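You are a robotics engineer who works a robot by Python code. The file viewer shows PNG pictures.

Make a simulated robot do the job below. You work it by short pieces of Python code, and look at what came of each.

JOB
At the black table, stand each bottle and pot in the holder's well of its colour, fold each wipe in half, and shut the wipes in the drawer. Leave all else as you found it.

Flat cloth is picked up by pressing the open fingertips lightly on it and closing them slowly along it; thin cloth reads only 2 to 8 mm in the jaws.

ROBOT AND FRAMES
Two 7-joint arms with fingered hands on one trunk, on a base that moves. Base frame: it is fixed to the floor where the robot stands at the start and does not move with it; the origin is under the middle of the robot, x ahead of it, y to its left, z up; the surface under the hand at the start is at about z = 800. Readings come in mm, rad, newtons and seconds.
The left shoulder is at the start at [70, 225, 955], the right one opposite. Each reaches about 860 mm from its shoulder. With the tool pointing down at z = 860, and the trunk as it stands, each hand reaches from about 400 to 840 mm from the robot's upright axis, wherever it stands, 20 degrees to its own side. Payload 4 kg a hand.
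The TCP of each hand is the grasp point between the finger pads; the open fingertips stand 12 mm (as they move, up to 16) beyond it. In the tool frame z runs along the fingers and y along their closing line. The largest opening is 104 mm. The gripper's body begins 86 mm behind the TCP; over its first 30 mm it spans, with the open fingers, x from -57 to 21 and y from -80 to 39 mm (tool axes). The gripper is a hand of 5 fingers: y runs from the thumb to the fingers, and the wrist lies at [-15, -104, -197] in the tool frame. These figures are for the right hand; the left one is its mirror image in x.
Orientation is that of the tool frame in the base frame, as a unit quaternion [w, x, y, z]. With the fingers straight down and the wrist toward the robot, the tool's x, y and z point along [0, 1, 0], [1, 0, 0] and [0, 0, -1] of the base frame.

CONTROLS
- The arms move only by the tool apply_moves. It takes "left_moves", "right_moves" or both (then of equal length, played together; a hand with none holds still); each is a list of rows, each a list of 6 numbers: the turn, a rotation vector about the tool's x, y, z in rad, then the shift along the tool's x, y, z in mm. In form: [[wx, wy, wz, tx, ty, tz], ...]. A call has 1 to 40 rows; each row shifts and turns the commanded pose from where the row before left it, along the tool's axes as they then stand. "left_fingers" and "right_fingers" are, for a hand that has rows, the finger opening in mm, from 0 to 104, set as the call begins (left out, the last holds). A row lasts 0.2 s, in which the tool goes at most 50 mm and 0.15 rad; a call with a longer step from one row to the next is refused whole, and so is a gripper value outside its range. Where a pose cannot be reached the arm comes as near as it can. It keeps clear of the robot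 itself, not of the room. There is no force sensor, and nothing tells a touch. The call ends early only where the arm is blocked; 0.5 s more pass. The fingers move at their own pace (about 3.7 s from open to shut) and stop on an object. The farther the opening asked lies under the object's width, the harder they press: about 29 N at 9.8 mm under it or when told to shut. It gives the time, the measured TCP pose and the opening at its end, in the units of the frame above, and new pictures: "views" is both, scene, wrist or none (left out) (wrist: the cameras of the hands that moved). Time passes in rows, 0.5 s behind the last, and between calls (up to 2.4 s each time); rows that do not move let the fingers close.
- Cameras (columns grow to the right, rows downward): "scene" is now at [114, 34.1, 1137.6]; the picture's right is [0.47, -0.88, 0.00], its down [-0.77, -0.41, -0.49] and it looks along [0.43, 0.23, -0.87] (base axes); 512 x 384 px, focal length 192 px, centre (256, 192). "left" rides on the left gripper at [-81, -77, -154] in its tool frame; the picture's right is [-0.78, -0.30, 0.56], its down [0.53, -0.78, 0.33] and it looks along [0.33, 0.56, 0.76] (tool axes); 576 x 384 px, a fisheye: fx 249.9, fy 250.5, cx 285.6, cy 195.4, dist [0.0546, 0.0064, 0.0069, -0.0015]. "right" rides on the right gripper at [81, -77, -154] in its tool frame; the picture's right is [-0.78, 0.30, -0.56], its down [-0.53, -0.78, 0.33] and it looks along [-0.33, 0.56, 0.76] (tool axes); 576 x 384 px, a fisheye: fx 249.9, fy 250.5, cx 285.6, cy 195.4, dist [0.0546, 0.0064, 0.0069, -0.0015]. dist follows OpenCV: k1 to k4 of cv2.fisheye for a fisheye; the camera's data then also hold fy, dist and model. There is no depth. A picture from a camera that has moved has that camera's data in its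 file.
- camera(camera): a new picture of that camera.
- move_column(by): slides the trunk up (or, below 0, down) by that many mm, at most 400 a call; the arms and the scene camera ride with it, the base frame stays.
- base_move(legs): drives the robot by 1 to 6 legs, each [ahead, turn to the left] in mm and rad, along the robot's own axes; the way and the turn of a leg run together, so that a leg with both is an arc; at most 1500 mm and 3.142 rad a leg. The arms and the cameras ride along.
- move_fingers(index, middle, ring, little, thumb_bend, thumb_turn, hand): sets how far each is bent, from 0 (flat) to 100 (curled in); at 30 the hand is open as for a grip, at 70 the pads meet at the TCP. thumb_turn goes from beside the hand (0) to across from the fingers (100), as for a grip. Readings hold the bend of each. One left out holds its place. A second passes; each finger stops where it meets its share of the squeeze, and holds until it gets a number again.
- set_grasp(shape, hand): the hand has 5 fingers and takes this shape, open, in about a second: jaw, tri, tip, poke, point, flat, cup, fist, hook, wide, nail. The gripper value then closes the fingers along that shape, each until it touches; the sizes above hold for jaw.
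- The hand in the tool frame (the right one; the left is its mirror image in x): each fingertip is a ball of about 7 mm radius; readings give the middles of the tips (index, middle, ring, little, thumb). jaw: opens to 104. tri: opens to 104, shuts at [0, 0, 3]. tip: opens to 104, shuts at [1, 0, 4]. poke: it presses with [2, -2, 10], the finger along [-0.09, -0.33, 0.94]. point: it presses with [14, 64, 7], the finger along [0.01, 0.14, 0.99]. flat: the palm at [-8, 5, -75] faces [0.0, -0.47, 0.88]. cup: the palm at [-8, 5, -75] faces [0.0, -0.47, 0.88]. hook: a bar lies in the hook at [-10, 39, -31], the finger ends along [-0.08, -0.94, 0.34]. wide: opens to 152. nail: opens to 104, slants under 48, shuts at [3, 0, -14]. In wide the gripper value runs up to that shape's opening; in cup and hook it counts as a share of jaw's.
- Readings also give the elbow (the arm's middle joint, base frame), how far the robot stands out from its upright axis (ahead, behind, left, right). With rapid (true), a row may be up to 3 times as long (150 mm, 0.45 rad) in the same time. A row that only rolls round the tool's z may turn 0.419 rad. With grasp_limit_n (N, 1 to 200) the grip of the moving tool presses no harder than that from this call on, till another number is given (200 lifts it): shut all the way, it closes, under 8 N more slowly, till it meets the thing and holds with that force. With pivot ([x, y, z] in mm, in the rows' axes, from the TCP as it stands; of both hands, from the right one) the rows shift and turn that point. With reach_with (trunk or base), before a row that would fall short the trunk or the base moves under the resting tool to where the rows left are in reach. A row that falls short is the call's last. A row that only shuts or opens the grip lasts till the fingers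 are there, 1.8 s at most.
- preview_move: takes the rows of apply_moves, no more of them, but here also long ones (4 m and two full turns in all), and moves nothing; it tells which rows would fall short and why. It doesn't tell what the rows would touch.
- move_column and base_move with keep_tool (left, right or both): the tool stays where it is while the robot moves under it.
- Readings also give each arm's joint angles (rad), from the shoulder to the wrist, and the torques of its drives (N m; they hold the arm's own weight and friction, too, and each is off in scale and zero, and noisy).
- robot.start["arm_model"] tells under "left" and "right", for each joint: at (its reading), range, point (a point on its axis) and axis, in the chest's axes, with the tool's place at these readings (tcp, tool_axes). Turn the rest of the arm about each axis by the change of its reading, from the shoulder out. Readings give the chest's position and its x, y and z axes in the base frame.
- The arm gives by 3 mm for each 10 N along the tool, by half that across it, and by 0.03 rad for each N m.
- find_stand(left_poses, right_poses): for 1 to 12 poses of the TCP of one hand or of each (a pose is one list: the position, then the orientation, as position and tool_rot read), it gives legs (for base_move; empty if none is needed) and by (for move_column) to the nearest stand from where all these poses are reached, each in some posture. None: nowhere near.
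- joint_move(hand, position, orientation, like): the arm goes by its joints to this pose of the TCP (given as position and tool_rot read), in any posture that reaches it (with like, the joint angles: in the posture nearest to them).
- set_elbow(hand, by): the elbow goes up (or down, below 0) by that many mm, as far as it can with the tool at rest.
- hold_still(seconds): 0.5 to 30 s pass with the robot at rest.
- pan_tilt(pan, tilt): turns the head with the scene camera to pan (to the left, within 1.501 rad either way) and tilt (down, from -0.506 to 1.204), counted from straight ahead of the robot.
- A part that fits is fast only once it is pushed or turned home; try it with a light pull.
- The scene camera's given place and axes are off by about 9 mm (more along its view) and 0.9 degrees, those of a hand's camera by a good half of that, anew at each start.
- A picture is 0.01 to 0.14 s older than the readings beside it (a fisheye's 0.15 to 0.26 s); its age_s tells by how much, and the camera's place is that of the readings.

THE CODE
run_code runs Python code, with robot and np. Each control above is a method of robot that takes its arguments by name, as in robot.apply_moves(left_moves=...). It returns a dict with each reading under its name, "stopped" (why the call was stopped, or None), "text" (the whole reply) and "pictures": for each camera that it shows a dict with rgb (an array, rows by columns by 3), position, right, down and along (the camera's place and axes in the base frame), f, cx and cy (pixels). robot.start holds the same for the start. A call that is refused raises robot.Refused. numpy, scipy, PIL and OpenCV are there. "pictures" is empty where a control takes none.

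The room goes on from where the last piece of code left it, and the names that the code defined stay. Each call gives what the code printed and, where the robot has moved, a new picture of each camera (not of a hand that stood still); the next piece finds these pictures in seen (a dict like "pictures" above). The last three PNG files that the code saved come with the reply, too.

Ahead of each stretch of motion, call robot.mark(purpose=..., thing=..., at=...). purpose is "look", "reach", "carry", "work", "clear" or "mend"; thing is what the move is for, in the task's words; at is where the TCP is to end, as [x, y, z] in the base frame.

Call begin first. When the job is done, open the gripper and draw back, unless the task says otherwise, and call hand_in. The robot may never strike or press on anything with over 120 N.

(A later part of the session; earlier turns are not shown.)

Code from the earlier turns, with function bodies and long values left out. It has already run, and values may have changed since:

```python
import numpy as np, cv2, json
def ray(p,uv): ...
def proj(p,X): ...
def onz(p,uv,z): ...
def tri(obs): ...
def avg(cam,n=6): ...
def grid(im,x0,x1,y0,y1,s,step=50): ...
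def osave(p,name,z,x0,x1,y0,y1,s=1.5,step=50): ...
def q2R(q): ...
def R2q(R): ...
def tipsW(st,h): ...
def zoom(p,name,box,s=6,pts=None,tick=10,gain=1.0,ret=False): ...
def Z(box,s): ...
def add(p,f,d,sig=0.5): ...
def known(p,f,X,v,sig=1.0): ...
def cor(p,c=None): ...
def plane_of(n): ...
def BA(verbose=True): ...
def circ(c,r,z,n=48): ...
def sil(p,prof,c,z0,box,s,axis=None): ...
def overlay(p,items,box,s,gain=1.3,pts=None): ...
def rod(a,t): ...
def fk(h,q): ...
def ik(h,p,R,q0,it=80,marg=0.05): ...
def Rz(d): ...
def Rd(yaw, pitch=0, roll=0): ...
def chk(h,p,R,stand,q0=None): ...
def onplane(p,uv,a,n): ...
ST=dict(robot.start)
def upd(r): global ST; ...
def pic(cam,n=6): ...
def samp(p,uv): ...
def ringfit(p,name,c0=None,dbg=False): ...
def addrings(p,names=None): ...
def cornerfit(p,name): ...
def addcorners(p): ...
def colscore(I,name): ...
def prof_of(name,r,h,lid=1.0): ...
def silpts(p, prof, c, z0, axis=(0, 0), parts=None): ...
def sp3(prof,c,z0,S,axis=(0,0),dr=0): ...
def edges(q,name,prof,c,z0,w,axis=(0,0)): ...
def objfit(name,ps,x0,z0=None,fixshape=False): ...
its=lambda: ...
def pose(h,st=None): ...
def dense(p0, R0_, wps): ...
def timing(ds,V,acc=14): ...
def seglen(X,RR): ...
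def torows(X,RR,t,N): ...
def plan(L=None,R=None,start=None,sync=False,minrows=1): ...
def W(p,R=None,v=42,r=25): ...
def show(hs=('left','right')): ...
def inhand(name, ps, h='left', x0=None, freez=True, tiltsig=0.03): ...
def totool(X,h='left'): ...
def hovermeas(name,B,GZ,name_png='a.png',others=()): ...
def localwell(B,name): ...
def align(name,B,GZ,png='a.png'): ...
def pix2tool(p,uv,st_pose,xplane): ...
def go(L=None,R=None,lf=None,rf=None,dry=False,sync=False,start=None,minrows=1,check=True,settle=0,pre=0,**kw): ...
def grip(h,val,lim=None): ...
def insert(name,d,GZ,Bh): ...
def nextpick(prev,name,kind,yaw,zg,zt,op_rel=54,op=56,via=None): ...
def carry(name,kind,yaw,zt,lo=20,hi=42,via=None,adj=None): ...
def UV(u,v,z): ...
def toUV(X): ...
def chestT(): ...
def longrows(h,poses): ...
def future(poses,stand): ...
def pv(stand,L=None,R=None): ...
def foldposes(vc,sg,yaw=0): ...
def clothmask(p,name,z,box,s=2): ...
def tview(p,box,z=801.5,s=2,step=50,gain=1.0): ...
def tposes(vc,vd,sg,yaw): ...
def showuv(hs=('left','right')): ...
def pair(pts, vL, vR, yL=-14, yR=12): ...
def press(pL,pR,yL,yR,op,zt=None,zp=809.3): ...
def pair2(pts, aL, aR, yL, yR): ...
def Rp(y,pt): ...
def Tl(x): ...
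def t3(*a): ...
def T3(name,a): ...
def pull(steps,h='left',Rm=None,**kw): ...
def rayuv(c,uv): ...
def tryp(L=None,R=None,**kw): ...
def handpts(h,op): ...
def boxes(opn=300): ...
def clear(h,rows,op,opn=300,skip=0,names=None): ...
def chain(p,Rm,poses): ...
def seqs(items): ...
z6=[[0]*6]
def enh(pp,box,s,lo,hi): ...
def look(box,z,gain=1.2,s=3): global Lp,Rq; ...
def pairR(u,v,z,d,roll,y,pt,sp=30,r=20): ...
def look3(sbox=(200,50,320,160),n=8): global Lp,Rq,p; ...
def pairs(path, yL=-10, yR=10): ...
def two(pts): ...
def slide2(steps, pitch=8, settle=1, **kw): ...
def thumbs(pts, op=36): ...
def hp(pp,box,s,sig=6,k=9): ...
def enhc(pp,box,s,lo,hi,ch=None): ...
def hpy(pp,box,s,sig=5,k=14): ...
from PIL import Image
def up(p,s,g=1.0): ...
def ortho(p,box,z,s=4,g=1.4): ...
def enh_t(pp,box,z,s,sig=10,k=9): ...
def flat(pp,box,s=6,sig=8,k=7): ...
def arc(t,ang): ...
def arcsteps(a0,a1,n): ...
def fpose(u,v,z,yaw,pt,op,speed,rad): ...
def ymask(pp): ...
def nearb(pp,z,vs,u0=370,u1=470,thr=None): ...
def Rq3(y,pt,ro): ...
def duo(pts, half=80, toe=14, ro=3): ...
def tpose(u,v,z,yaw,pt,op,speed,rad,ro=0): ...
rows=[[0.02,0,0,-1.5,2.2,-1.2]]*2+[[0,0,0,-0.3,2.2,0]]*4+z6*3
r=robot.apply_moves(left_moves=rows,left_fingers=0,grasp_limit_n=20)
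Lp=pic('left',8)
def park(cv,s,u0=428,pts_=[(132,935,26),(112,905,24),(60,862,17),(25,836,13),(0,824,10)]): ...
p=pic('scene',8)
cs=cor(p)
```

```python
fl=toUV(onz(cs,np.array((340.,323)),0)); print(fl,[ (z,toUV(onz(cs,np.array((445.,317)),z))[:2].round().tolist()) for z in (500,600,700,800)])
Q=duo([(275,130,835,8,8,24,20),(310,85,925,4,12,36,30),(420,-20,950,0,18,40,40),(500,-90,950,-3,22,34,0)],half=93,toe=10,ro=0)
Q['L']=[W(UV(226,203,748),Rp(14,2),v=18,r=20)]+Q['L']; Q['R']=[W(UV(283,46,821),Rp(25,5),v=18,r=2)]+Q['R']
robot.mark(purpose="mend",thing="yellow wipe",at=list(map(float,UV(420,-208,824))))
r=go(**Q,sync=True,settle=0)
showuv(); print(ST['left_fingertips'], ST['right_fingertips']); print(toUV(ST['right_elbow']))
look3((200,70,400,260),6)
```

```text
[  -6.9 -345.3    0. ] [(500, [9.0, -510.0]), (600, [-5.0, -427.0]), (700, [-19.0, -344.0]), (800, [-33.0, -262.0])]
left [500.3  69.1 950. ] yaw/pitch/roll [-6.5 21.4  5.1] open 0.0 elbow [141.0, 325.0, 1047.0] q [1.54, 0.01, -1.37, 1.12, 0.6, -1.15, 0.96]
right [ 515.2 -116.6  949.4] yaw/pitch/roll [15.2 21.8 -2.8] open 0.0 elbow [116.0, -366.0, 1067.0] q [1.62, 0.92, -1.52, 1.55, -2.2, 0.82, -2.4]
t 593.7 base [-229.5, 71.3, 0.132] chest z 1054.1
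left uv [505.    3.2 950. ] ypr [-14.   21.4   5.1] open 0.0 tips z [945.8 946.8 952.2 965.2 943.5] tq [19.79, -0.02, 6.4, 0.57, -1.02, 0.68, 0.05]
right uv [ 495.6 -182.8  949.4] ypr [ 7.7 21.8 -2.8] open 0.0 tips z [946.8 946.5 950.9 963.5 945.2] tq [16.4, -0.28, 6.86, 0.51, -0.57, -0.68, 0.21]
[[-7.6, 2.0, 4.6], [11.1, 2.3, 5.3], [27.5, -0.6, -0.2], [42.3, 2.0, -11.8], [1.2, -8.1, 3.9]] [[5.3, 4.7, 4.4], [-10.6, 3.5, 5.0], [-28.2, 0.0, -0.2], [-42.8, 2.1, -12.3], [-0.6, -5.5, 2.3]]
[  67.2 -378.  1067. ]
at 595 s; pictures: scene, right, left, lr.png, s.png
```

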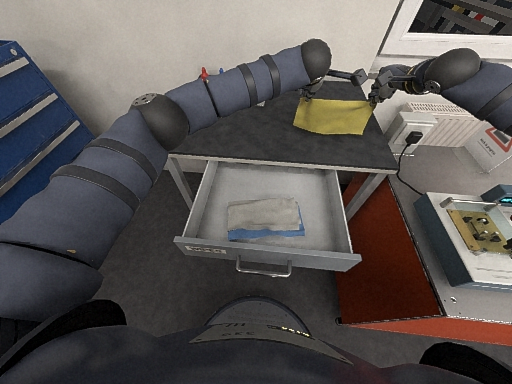

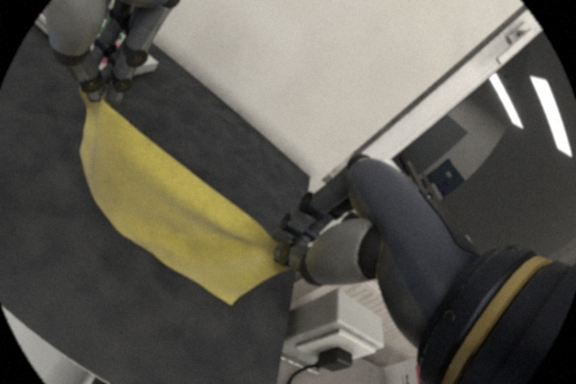

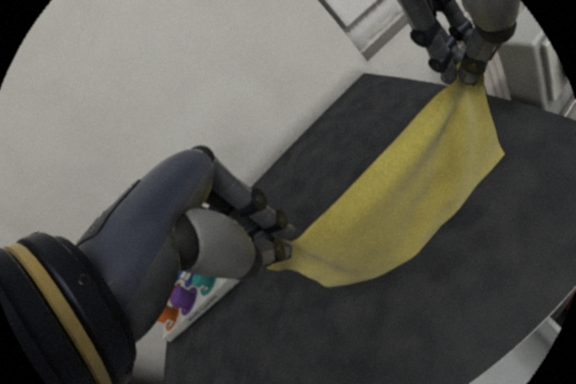

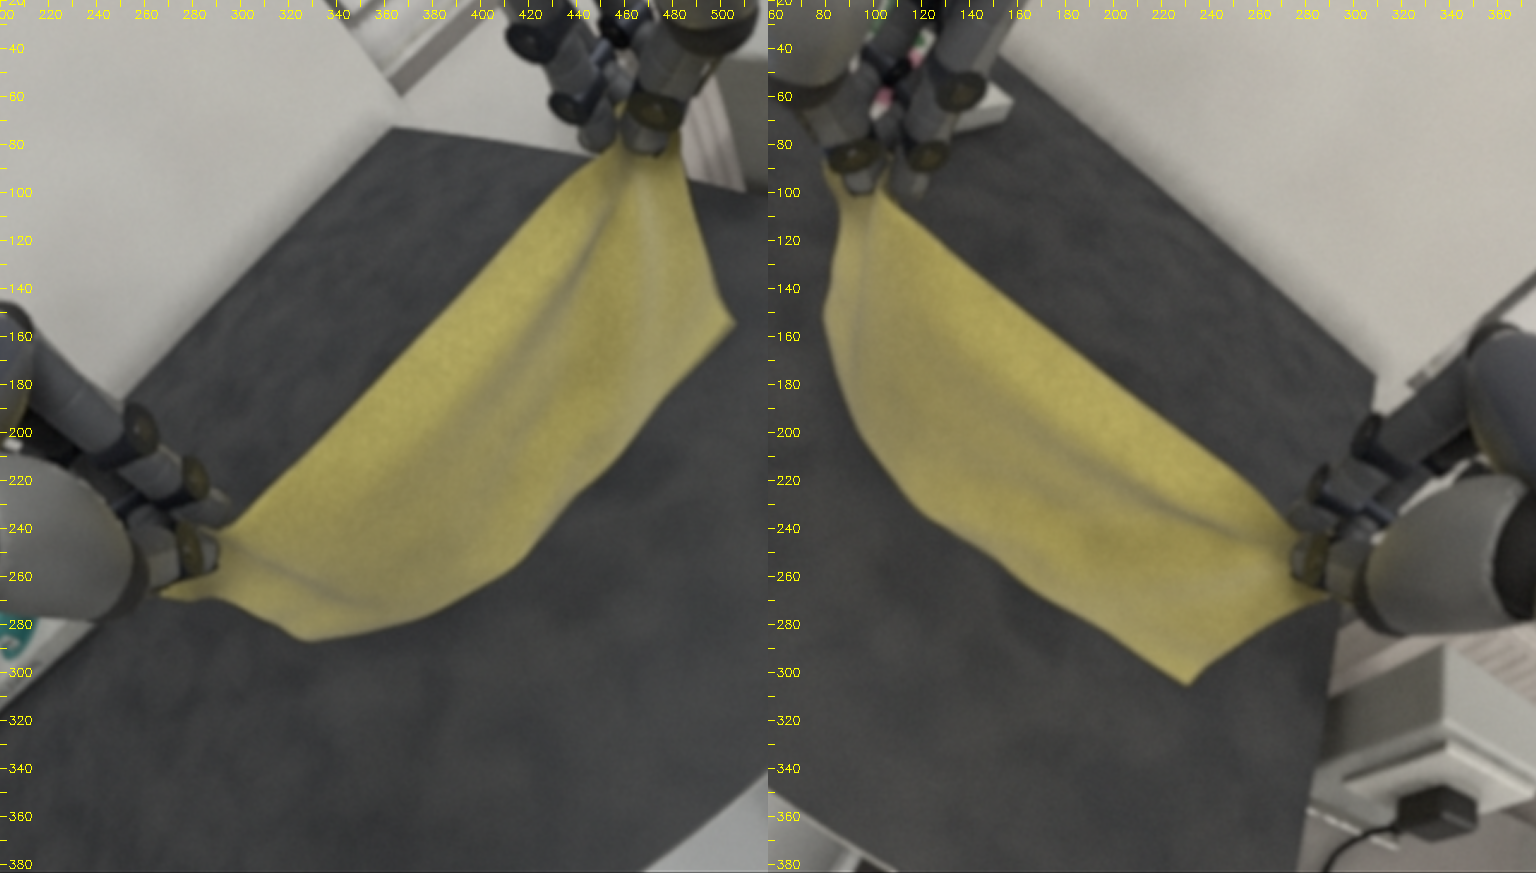

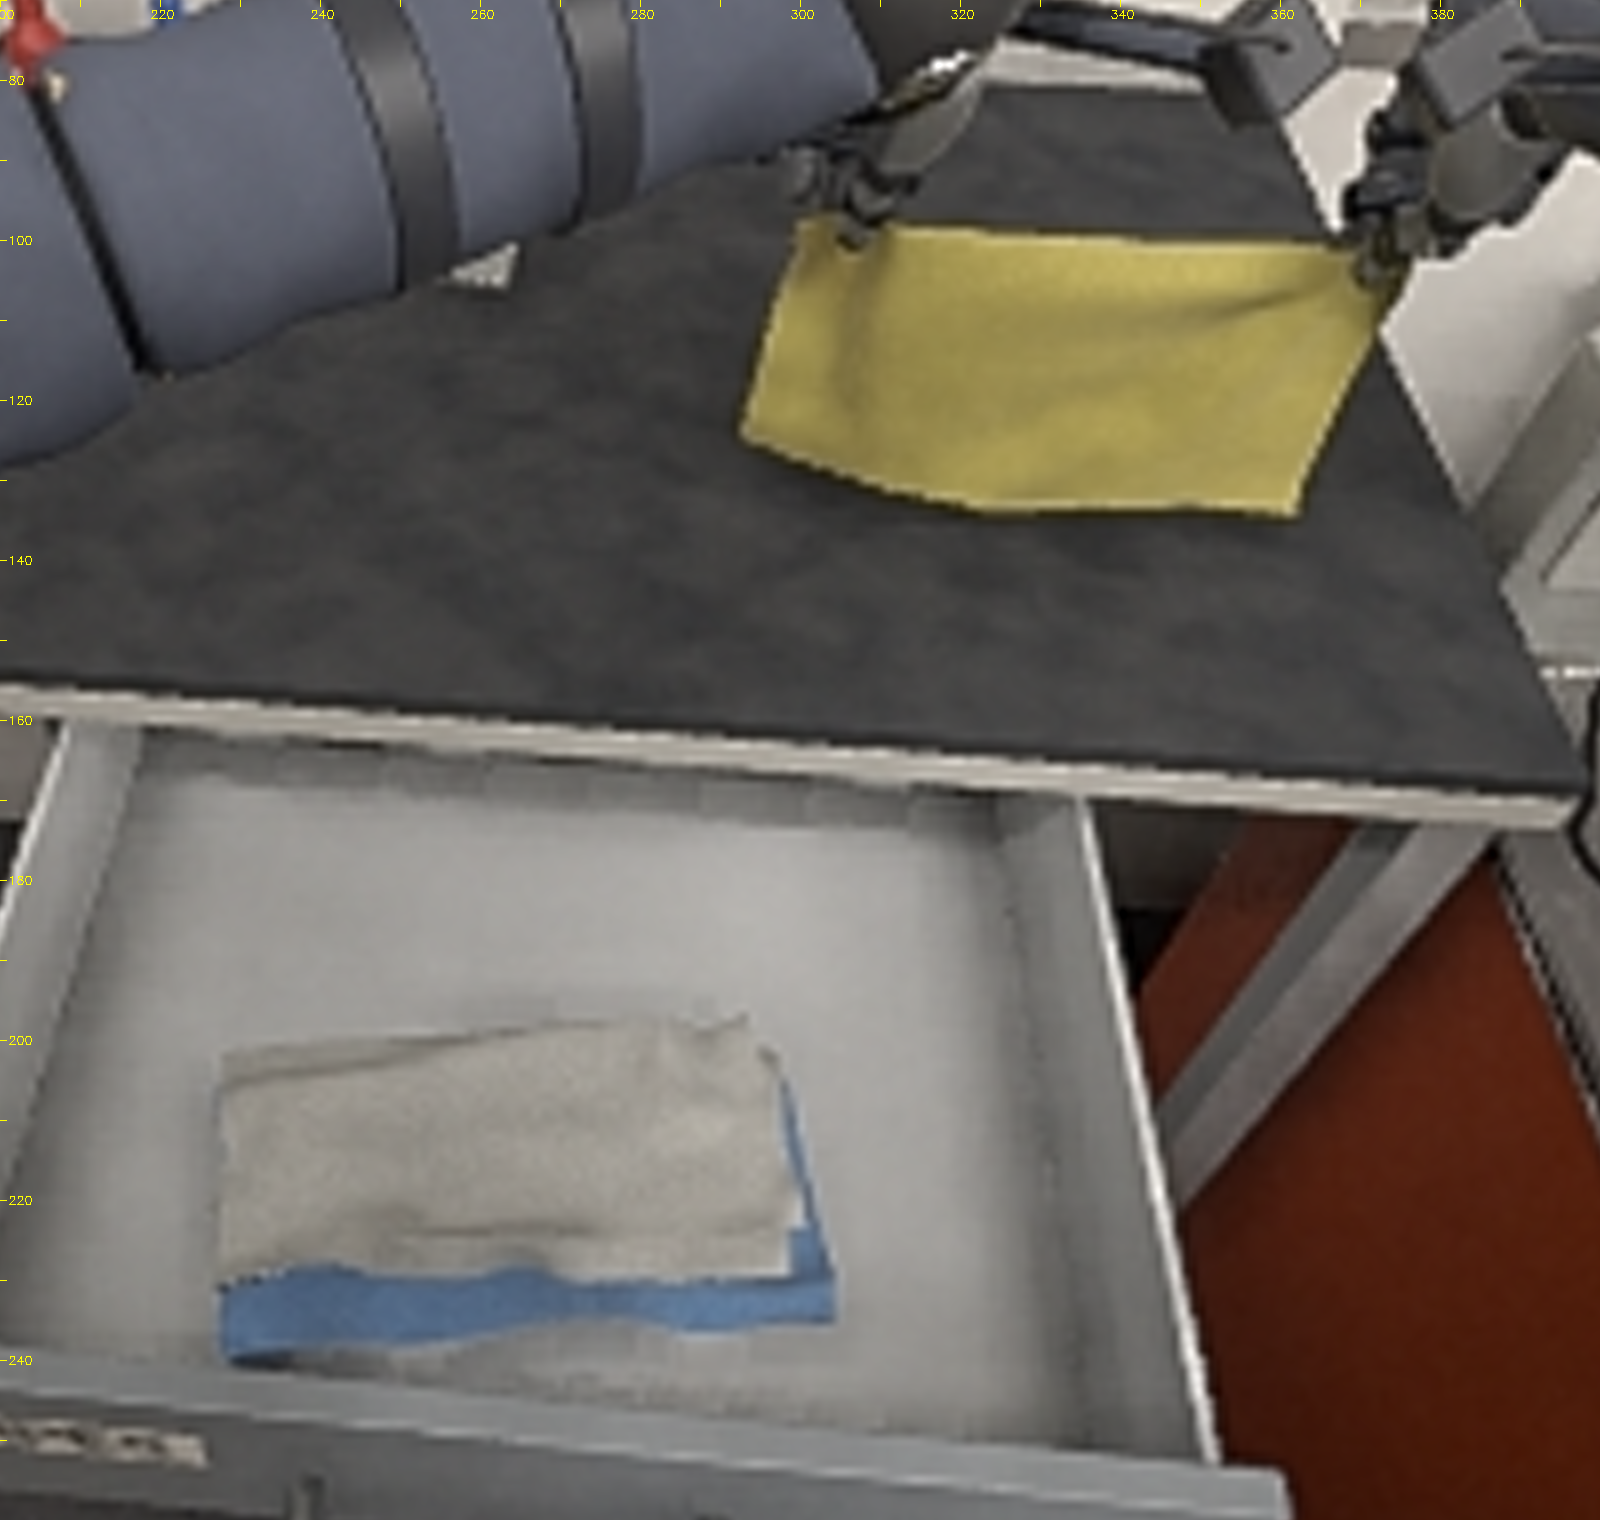

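```python
Q=duo(park(-115,-3,u0=432,pts_=[(130,932,26),(112,902,24),(60,860,17),(25,836,13),(0,822,9)]),half=93,toe=10,ro=0)
print(tryp(**Q,sync=True))
r=go(**Q,sync=True,settle=1)
showuv(); print(ST['left_fingertips'], ST['right_fingertips'])
look((385,590,-280,50),803,gain=1.2)
```

```text
(16, 'every row is in reach')
left [436.7  34.7 821.5] yaw/pitch/roll [-5.5  8.8  2.1] open 0.0 elbow [137.0, 317.0, 1003.0] q [1.41, -0.01, -1.5, 1.19, 0.68, -1.18, 1.1]
right [ 450.4 -149.9  821.7] yaw/pitch/roll [14.3  9.  -1.1] open 0.0 elbow [88.0, -394.0, 1034.0] q [1.46, 1.03, -1.58, 1.67, -2.17, 0.82, -2.39]
t 598.4 base [-229.5, 71.3, 0.132] chest z 1054.5
left uv [437.5 -22.6 821.5] ypr [-13.    8.8   2.1] open 0.0 tips z [817.  817.  822.6 835.  816.1] tq [19.39, -1.65, 7.11, 0.65, -0.8, 0.36, -0.05]
right uv [ 427.  -207.4  821.7] ypr [ 6.8  9.  -1.1] open 0.0 tips z [817.5 817.5 822.5 835.  818.6] tq [14.94, 0.58, 6.82, 1.14, -0.46, -0.57, 0.16]
[[-7.6, 2.0, 4.6], [11.1, 2.3, 5.3], [27.5, -0.6, -0.2], [42.3, 2.0, -11.8], [0.8, -6.6, 4.5]] [[4.7, 5.6, 5.0], [-10.6, 3.5, 5.0], [-28.2, 0.0, -0.2], [-42.8, 2.1, -12.3], [-0.6, -5.5, 2.3]]
at 598 s; pictures: scene, right, left, t.png, lr.png
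```

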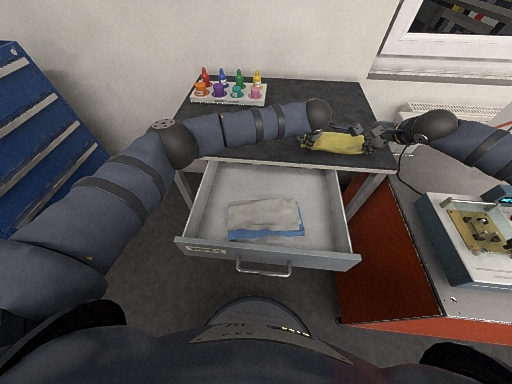

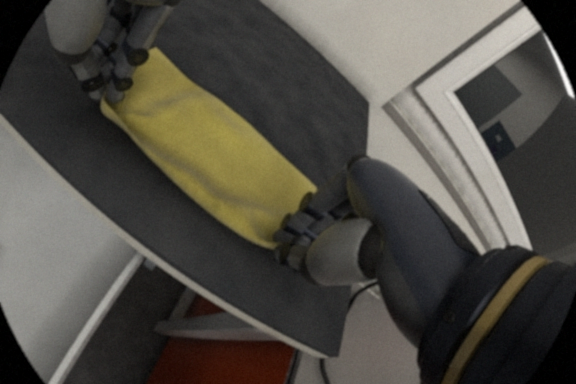

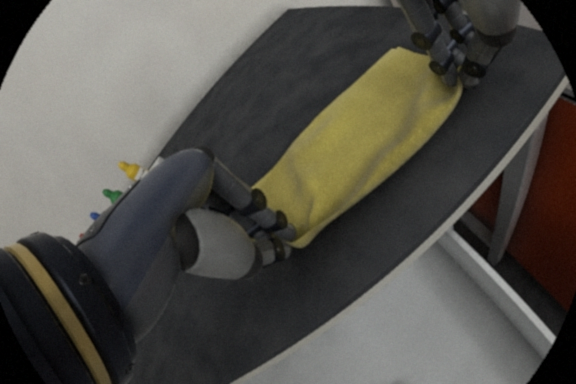

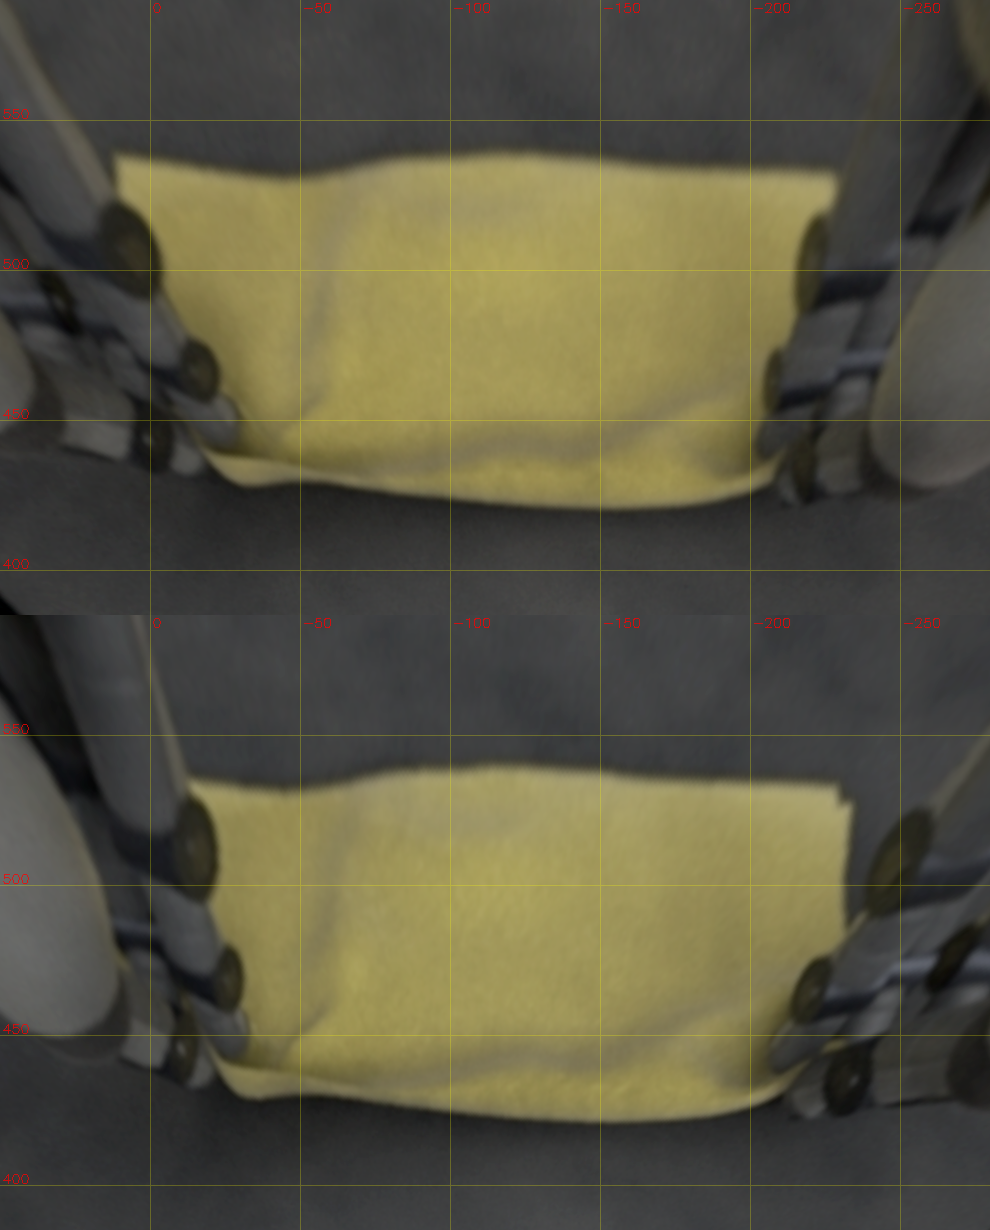

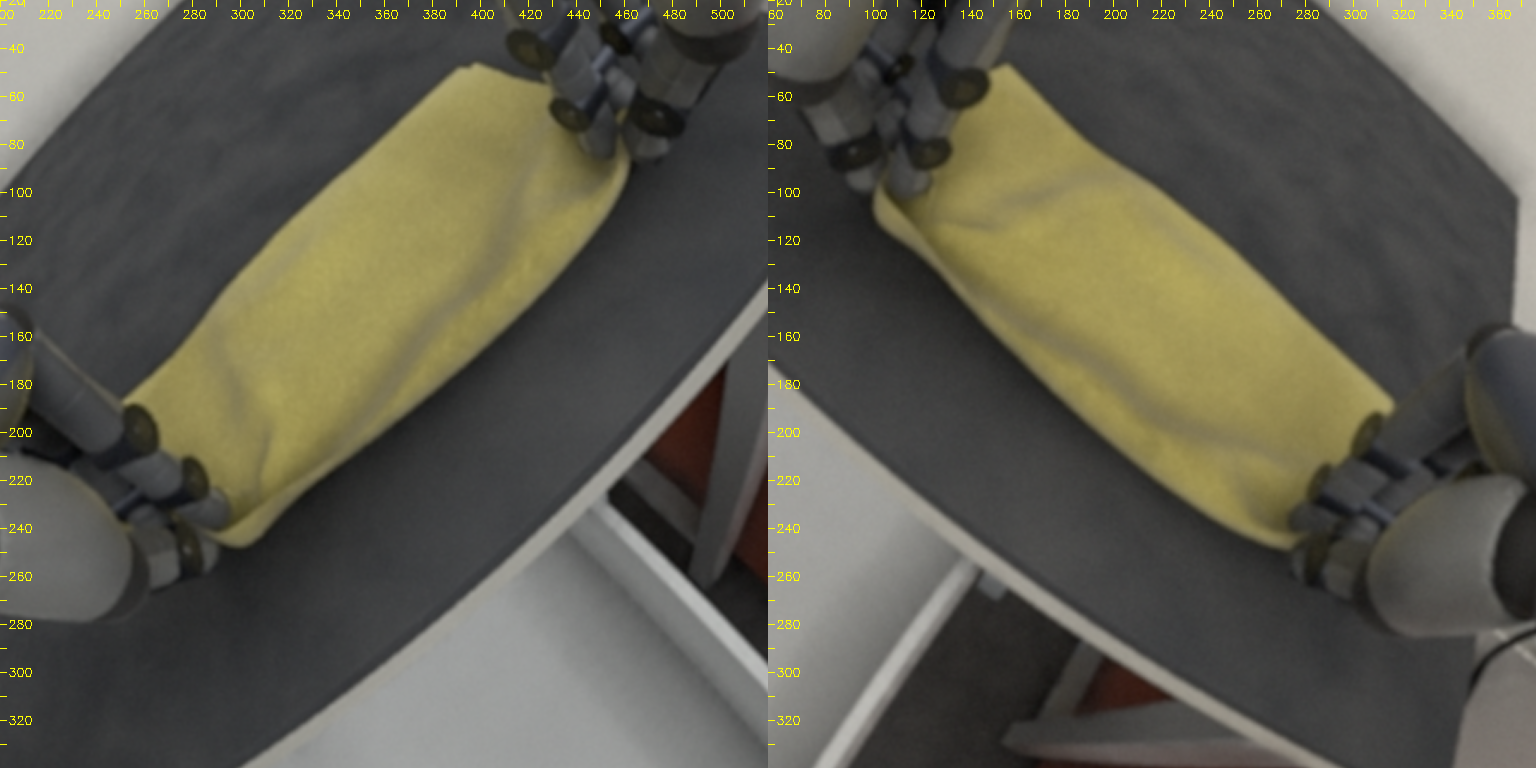

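```python
Q=duo([(405,-113,820,-1,8,12,10),(387,-112,817,0,6,8,0)],half=93,toe=10,ro=0)
r=go(**Q,sync=True,settle=0)
robot.mark(purpose="clear",thing="yellow wipe",at=list(map(float,UV(372,-195,865))))
Q=duo([(387,-112,845,0,6,12,10),(372,-100,868,0,6,20,0)],half=93,toe=10,ro=0)
r=go(**Q,sync=True,pre=3,settle=0,lf=30,rf=30)
showuv()
look((330,540,-280,50),803,gain=1.2)
```

```text
left [386.2  32.3 818. ] yaw/pitch/roll [-2.8  6.   1. ] open 0.0 elbow [135.0, 333.0, 995.0] q [1.39, 0.04, -1.49, 1.39, 0.67, -1.34, 1.23]
right [ 410.5 -152.3  817.3] yaw/pitch/roll [17.5  5.8 -0.9] open 0.0 elbow [68.0, -410.0, 1036.0] q [1.46, 1.11, -1.59, 1.78, -2.11, 0.85, -2.44]
t 600.1 base [-229.5, 71.3, 0.132] chest z 1054.6
left [369.2  41.  867.8] yaw/pitch/roll [-2.4  6.1  1. ] open 30.8 elbow [136.0, 347.0, 1021.0] q [1.46, 0.08, -1.44, 1.5, 0.74, -1.44, 1.24]
right [ 394.2 -143.5  868.1] yaw/pitch/roll [17.5  5.8 -0.9] open 30.8 elbow [63.0, -415.0, 1058.0] q [1.59, 1.13, -1.6, 1.87, -2.04, 0.95, -2.43]
t 602.8 base [-229.5, 71.3, 0.132] chest z 1055.5
left uv [371.4  -7.5 867.8] ypr [-9.9  6.1  1. ] open 30.8 tips z [865.4 866.2 870.4 883.7 862.6] tq [17.46, -0.28, 7.29, 1.19, -0.92, 0.24, 0.03]
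right uv [ 372.1 -193.7  868.1] ypr [10.   5.8 -0.9] open 30.8 tips z [867.2 866.2 869.8 883.9 863.2] tq [12.72, -0.47, 6.27, 0.1, -0.34, -0.59, 0.2]
at 603 s; pictures: scene, right, left, t.png, lr.png
```

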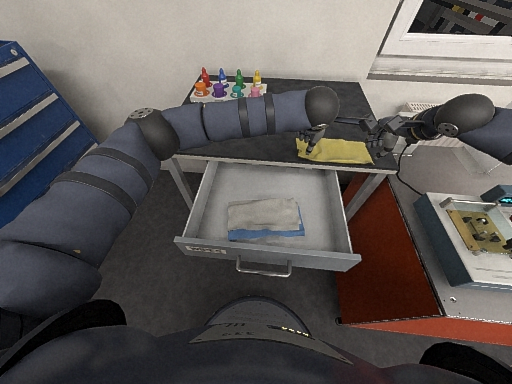

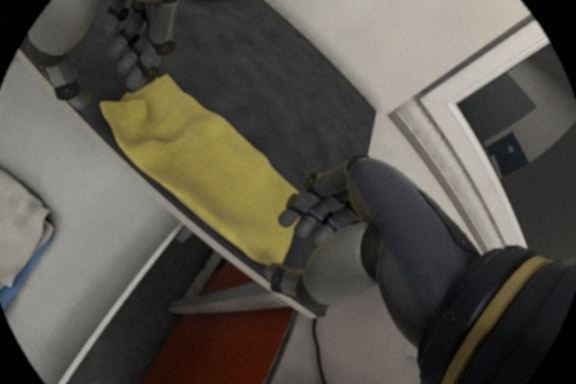

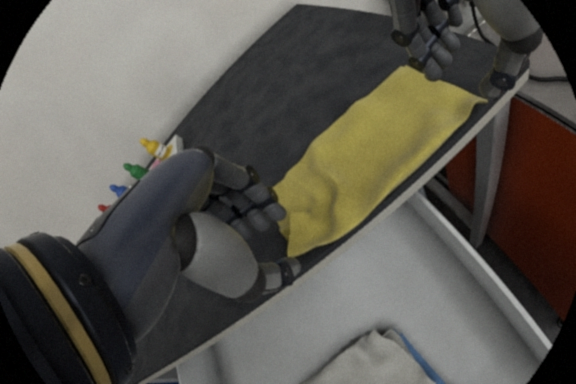

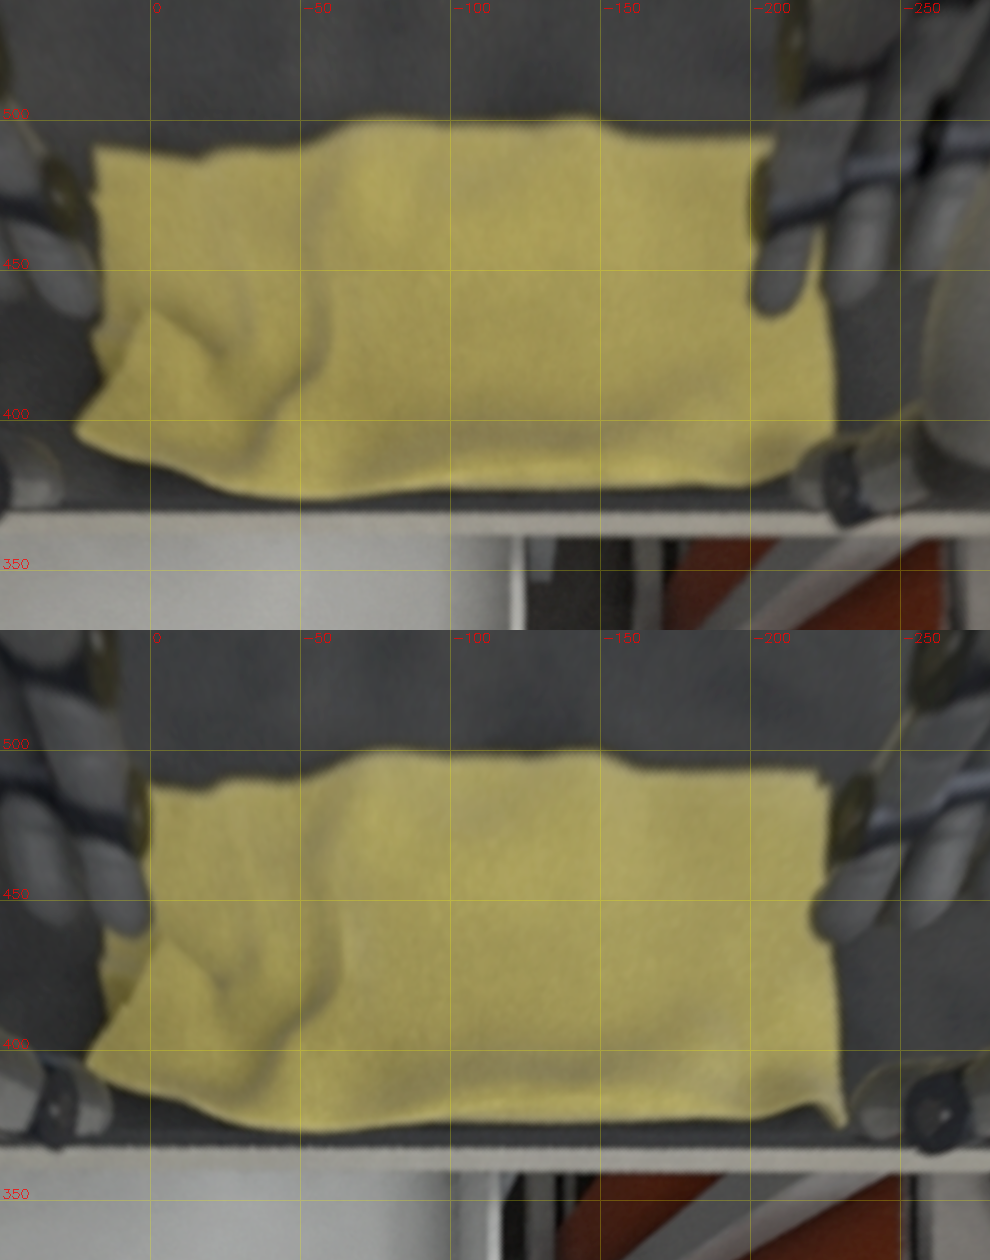

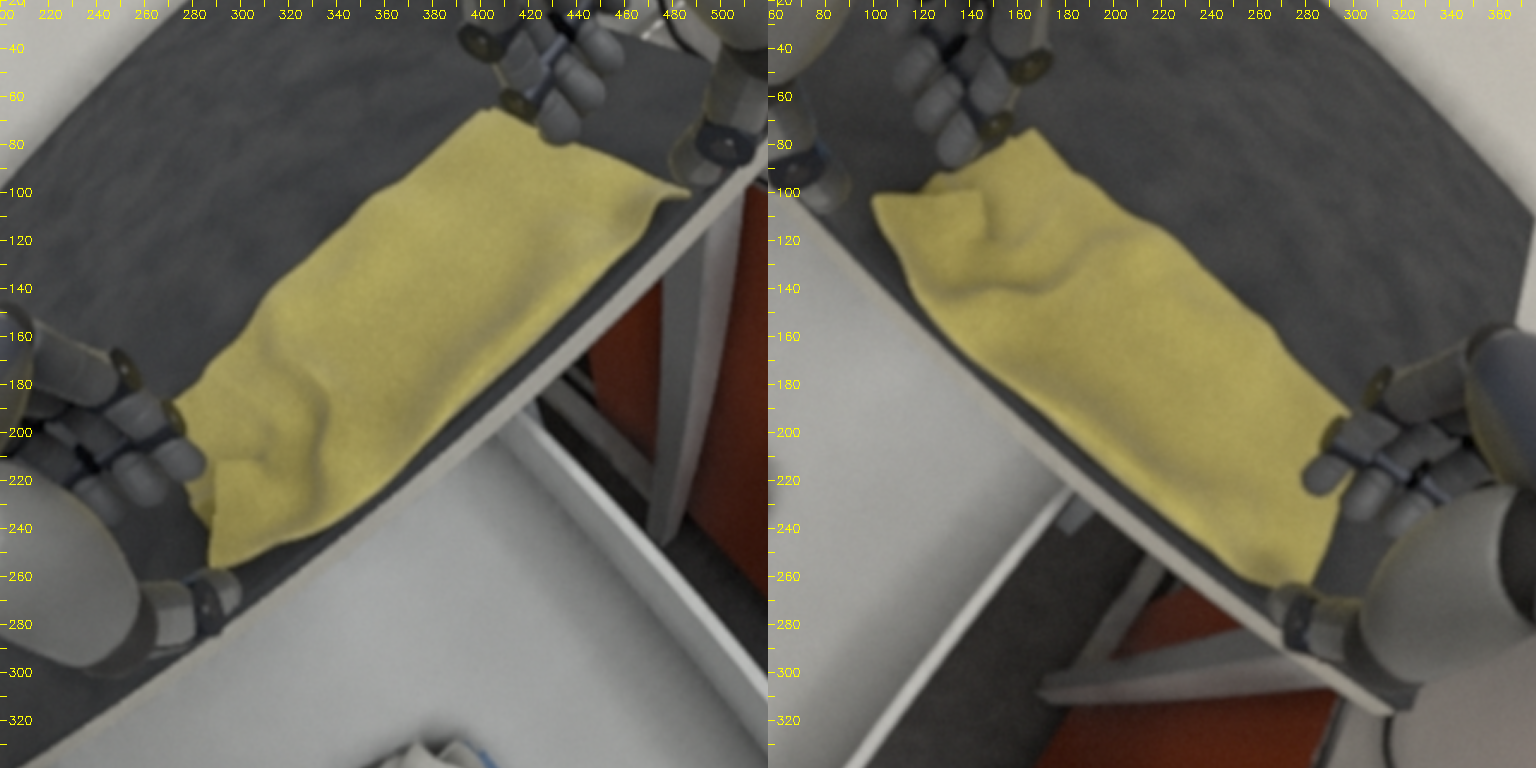

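```python
robot.mark(purpose="reach",thing="white wipe",at=list(map(float,UV(292,32,765))))
Q=duo([(300,70,850,5,4,44,50),(276,122,765,9,2,30,0)],half=94,toe=10,ro=0)
print(tryp(**Q,sync=True))
r=go(**Q,sync=True,settle=1)
showuv()
Lp=pic('left',16); Rq=pic('right',16); p=pic('scene',8)
box=(130,340,-40,270)
a=tview(Rq,box,z=685,s=3.4,gain=1); b=tview(Lp,box,z=685,s=3.4,gain=1)
im=np.vstack([a,b]).astype(float); im=np.clip((im-55)/(150-55),0,1)*255
Image.fromarray(im.astype(np.uint8)).save('t2.png')
Image.fromarray(np.hstack([enhc(Lp,(230,40,540,384),3,55,160),enhc(Rq,(36,40,346,384),3,55,160)])).save('lr2.png')
```

```text
(11, 'every row is in reach')
left [230.9 247.8 765.9] yaw/pitch/roll [6.2 1.8 0.1] open 30.8 elbow [17.0, 543.1, 968.0] q [1.22, 0.77, -1.52, 2.2, 0.58, -1.46, 1.44]
right [283.6  66.6 764.1] yaw/pitch/roll [26.7  2.  -0.9] open 30.8 elbow [157.0, -300.0, 1001.0] q [1.38, 0.67, -1.68, 2.05, -2.46, 1.17, -1.9]
t 605.5 base [-229.5, 71.3, 0.132] chest z 1053.9
left uv [261.3 215.5 765.9] ypr [-1.3  1.8  0.1] open 30.8 tips z [761.9 762.4 766.4 779.3 762.4] tq [13.41, 1.23, 6.94, 1.63, -0.84, 0.06, 0.0]
right uv [289.9  29.  764.1] ypr [19.2  2.  -0.9] open 30.8 tips z [761.8 760.8 764.4 778.4 760.7] tq [14.23, -0.4, 5.92, 1.61, -0.68, -0.32, 0.14]
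at 606 s; pictures: scene, right, left, t2.png, lr2.png
```

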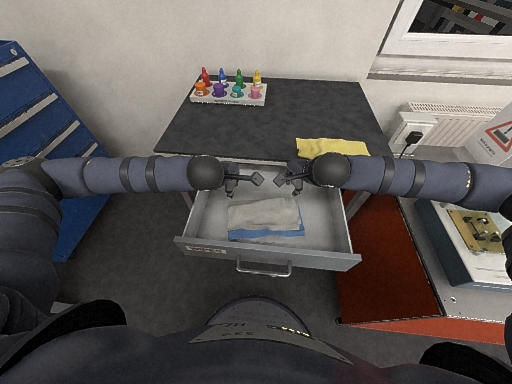

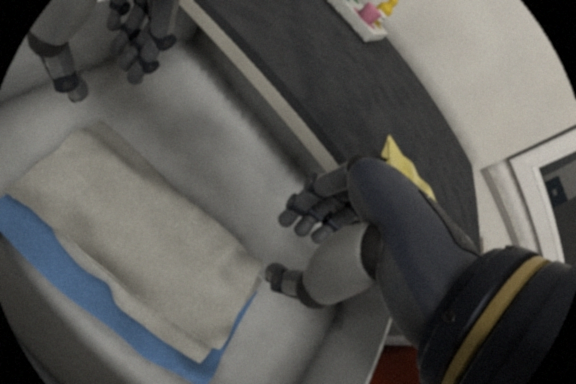

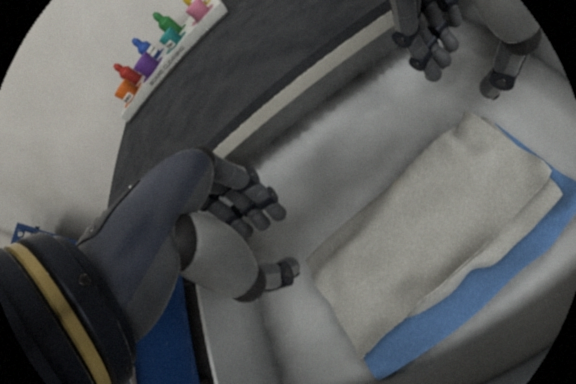

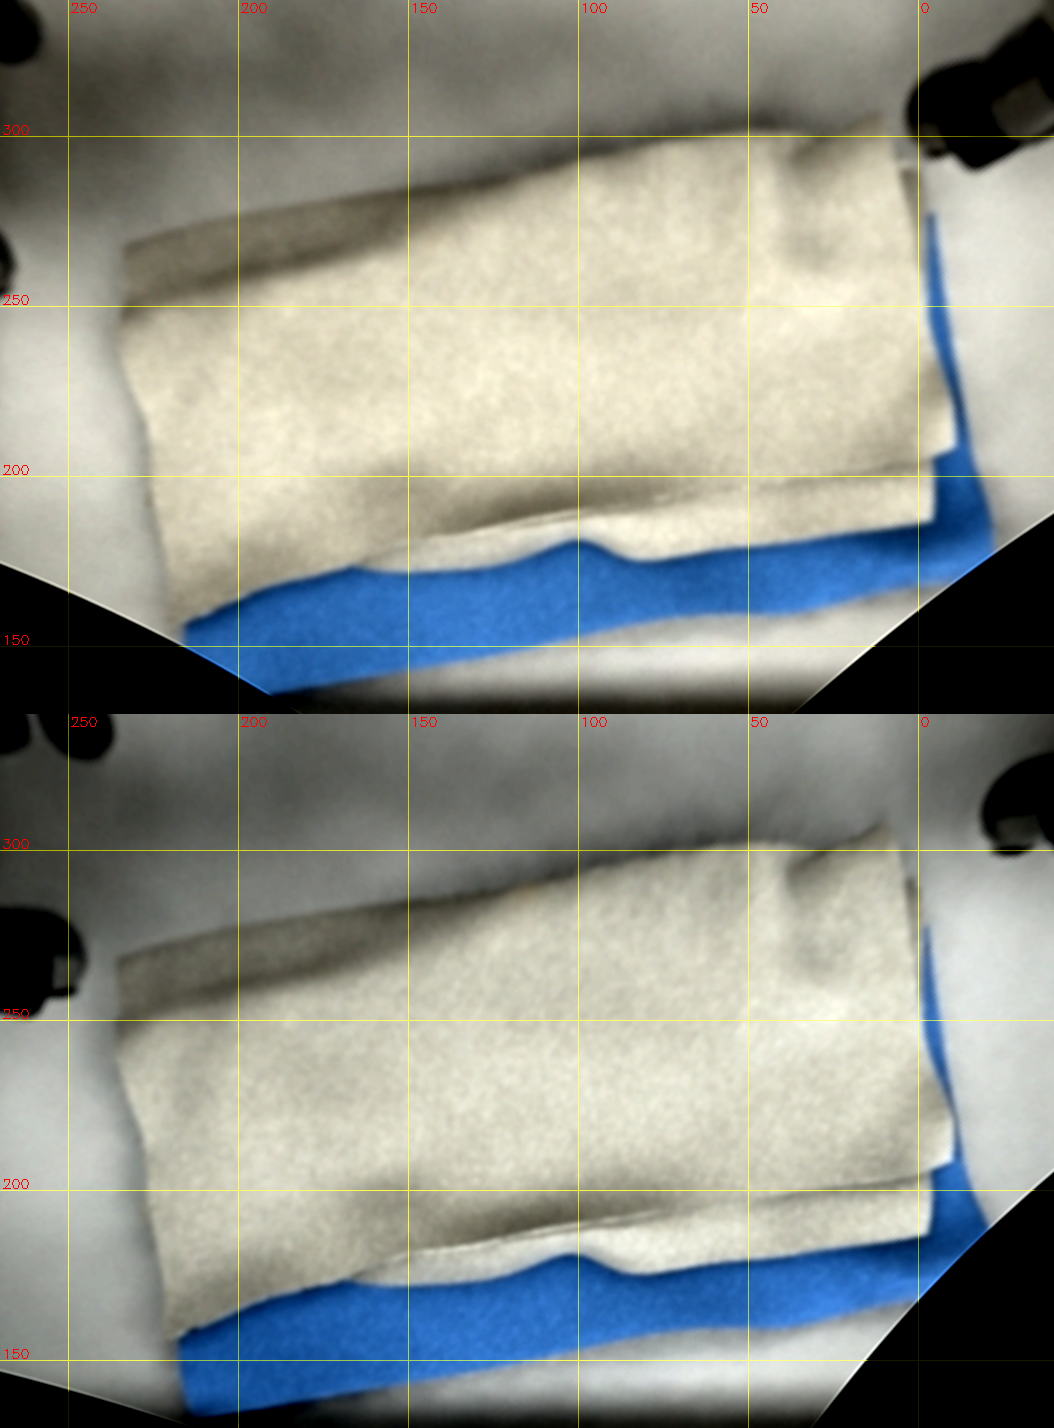

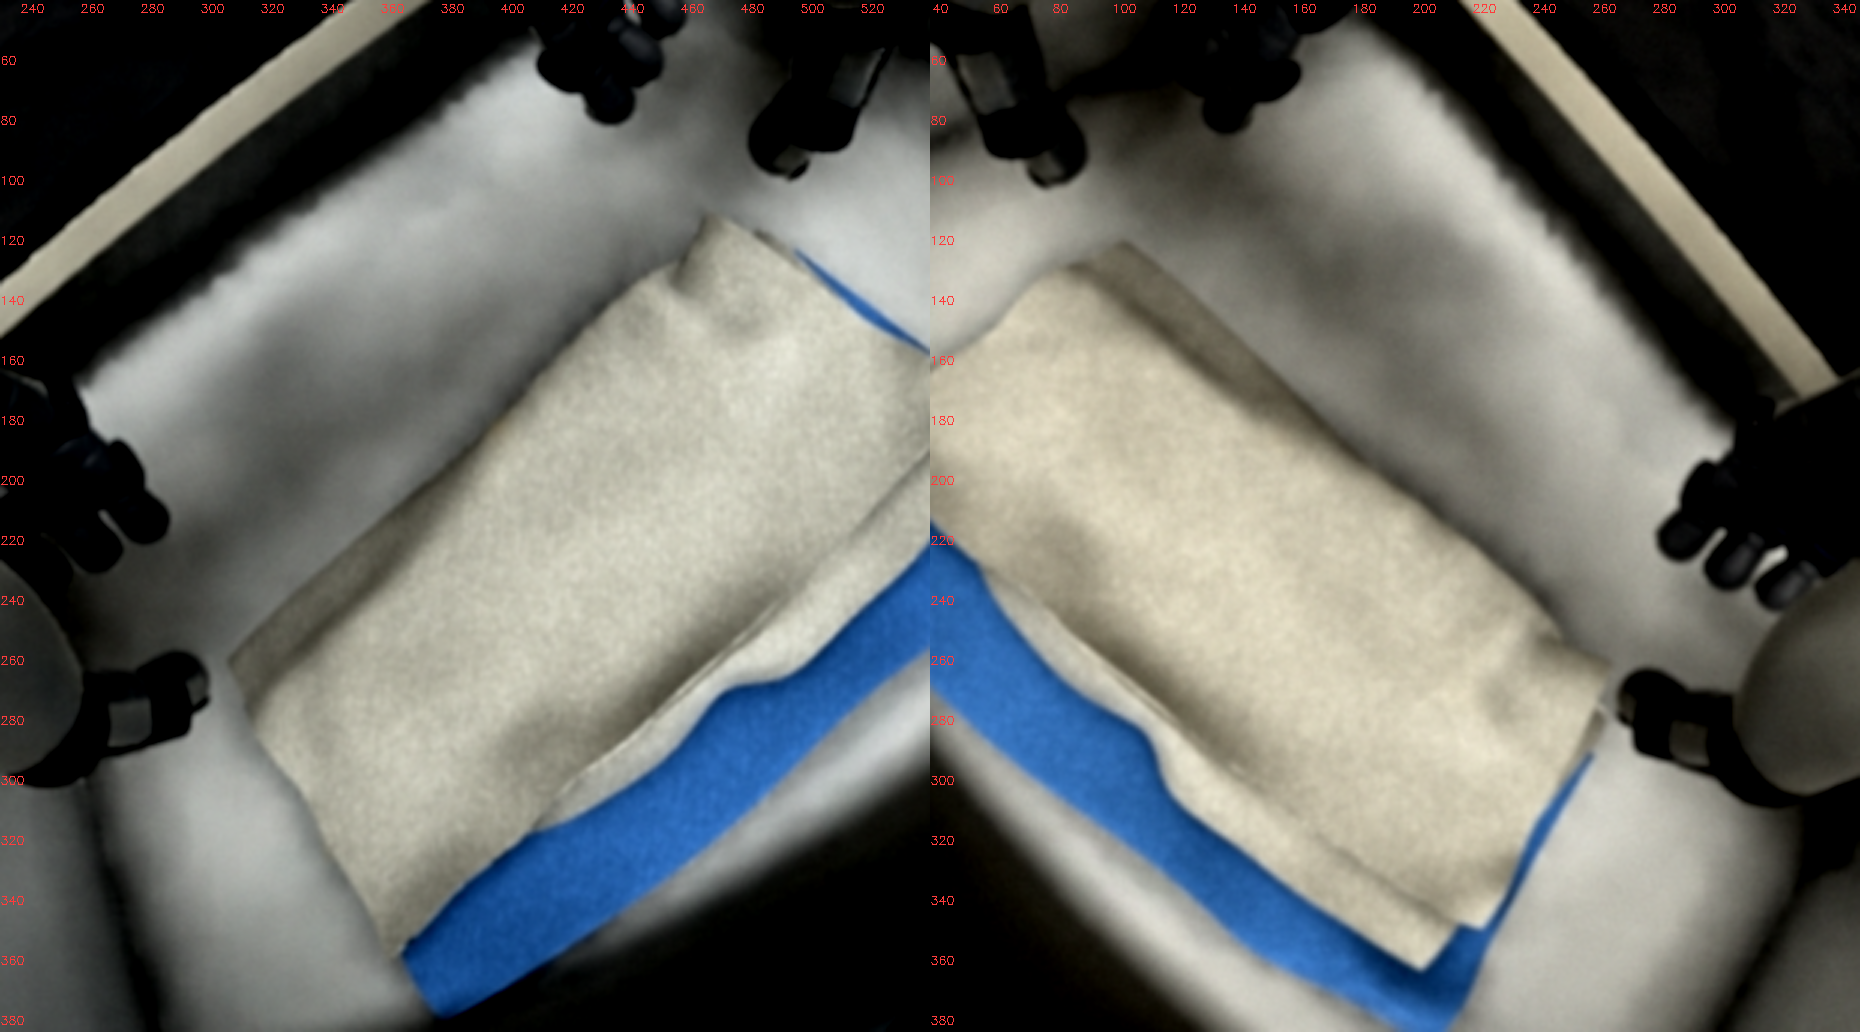

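```python
cl,cr,cs=cor(Lp),cor(Rq),cor(p)
Image.fromarray(np.hstack([enhc(Lp,(290,230,370,310),9,60,150),enhc(Rq,(55,105,135,185),9,60,150)])).save('a.png')
Image.fromarray(np.hstack([enhc(Lp,(425,95,505,175),9,60,150),enhc(Rq,(200,230,280,310),9,60,150)])).save('b.png')
Image.fromarray(enhc(p,(220,190,310,245),12,90,200)).save('c.png')
T3('ledge corner',[(cl,(306,260)),(cr,(102,120))])
T3('ear',[(cl,(466,110.5)),(cr,(262,260.5))])
T3('pleat R',[(cl,(482,116)),(cr,(260,277))])
```

```text
ledge corner [274.5 242.7 668.2] [[-0.3, -0.3], [-0.3, 0.3]]
ear [299.5  16.4 698.9] [[0.2, 0.2], [0.1, -0.2]]
pleat R [289.3   4.1 689.8] [[0.1, 0.1], [0.1, -0.1]]
at 606 s; pictures: a.png, b.png, c.png
```

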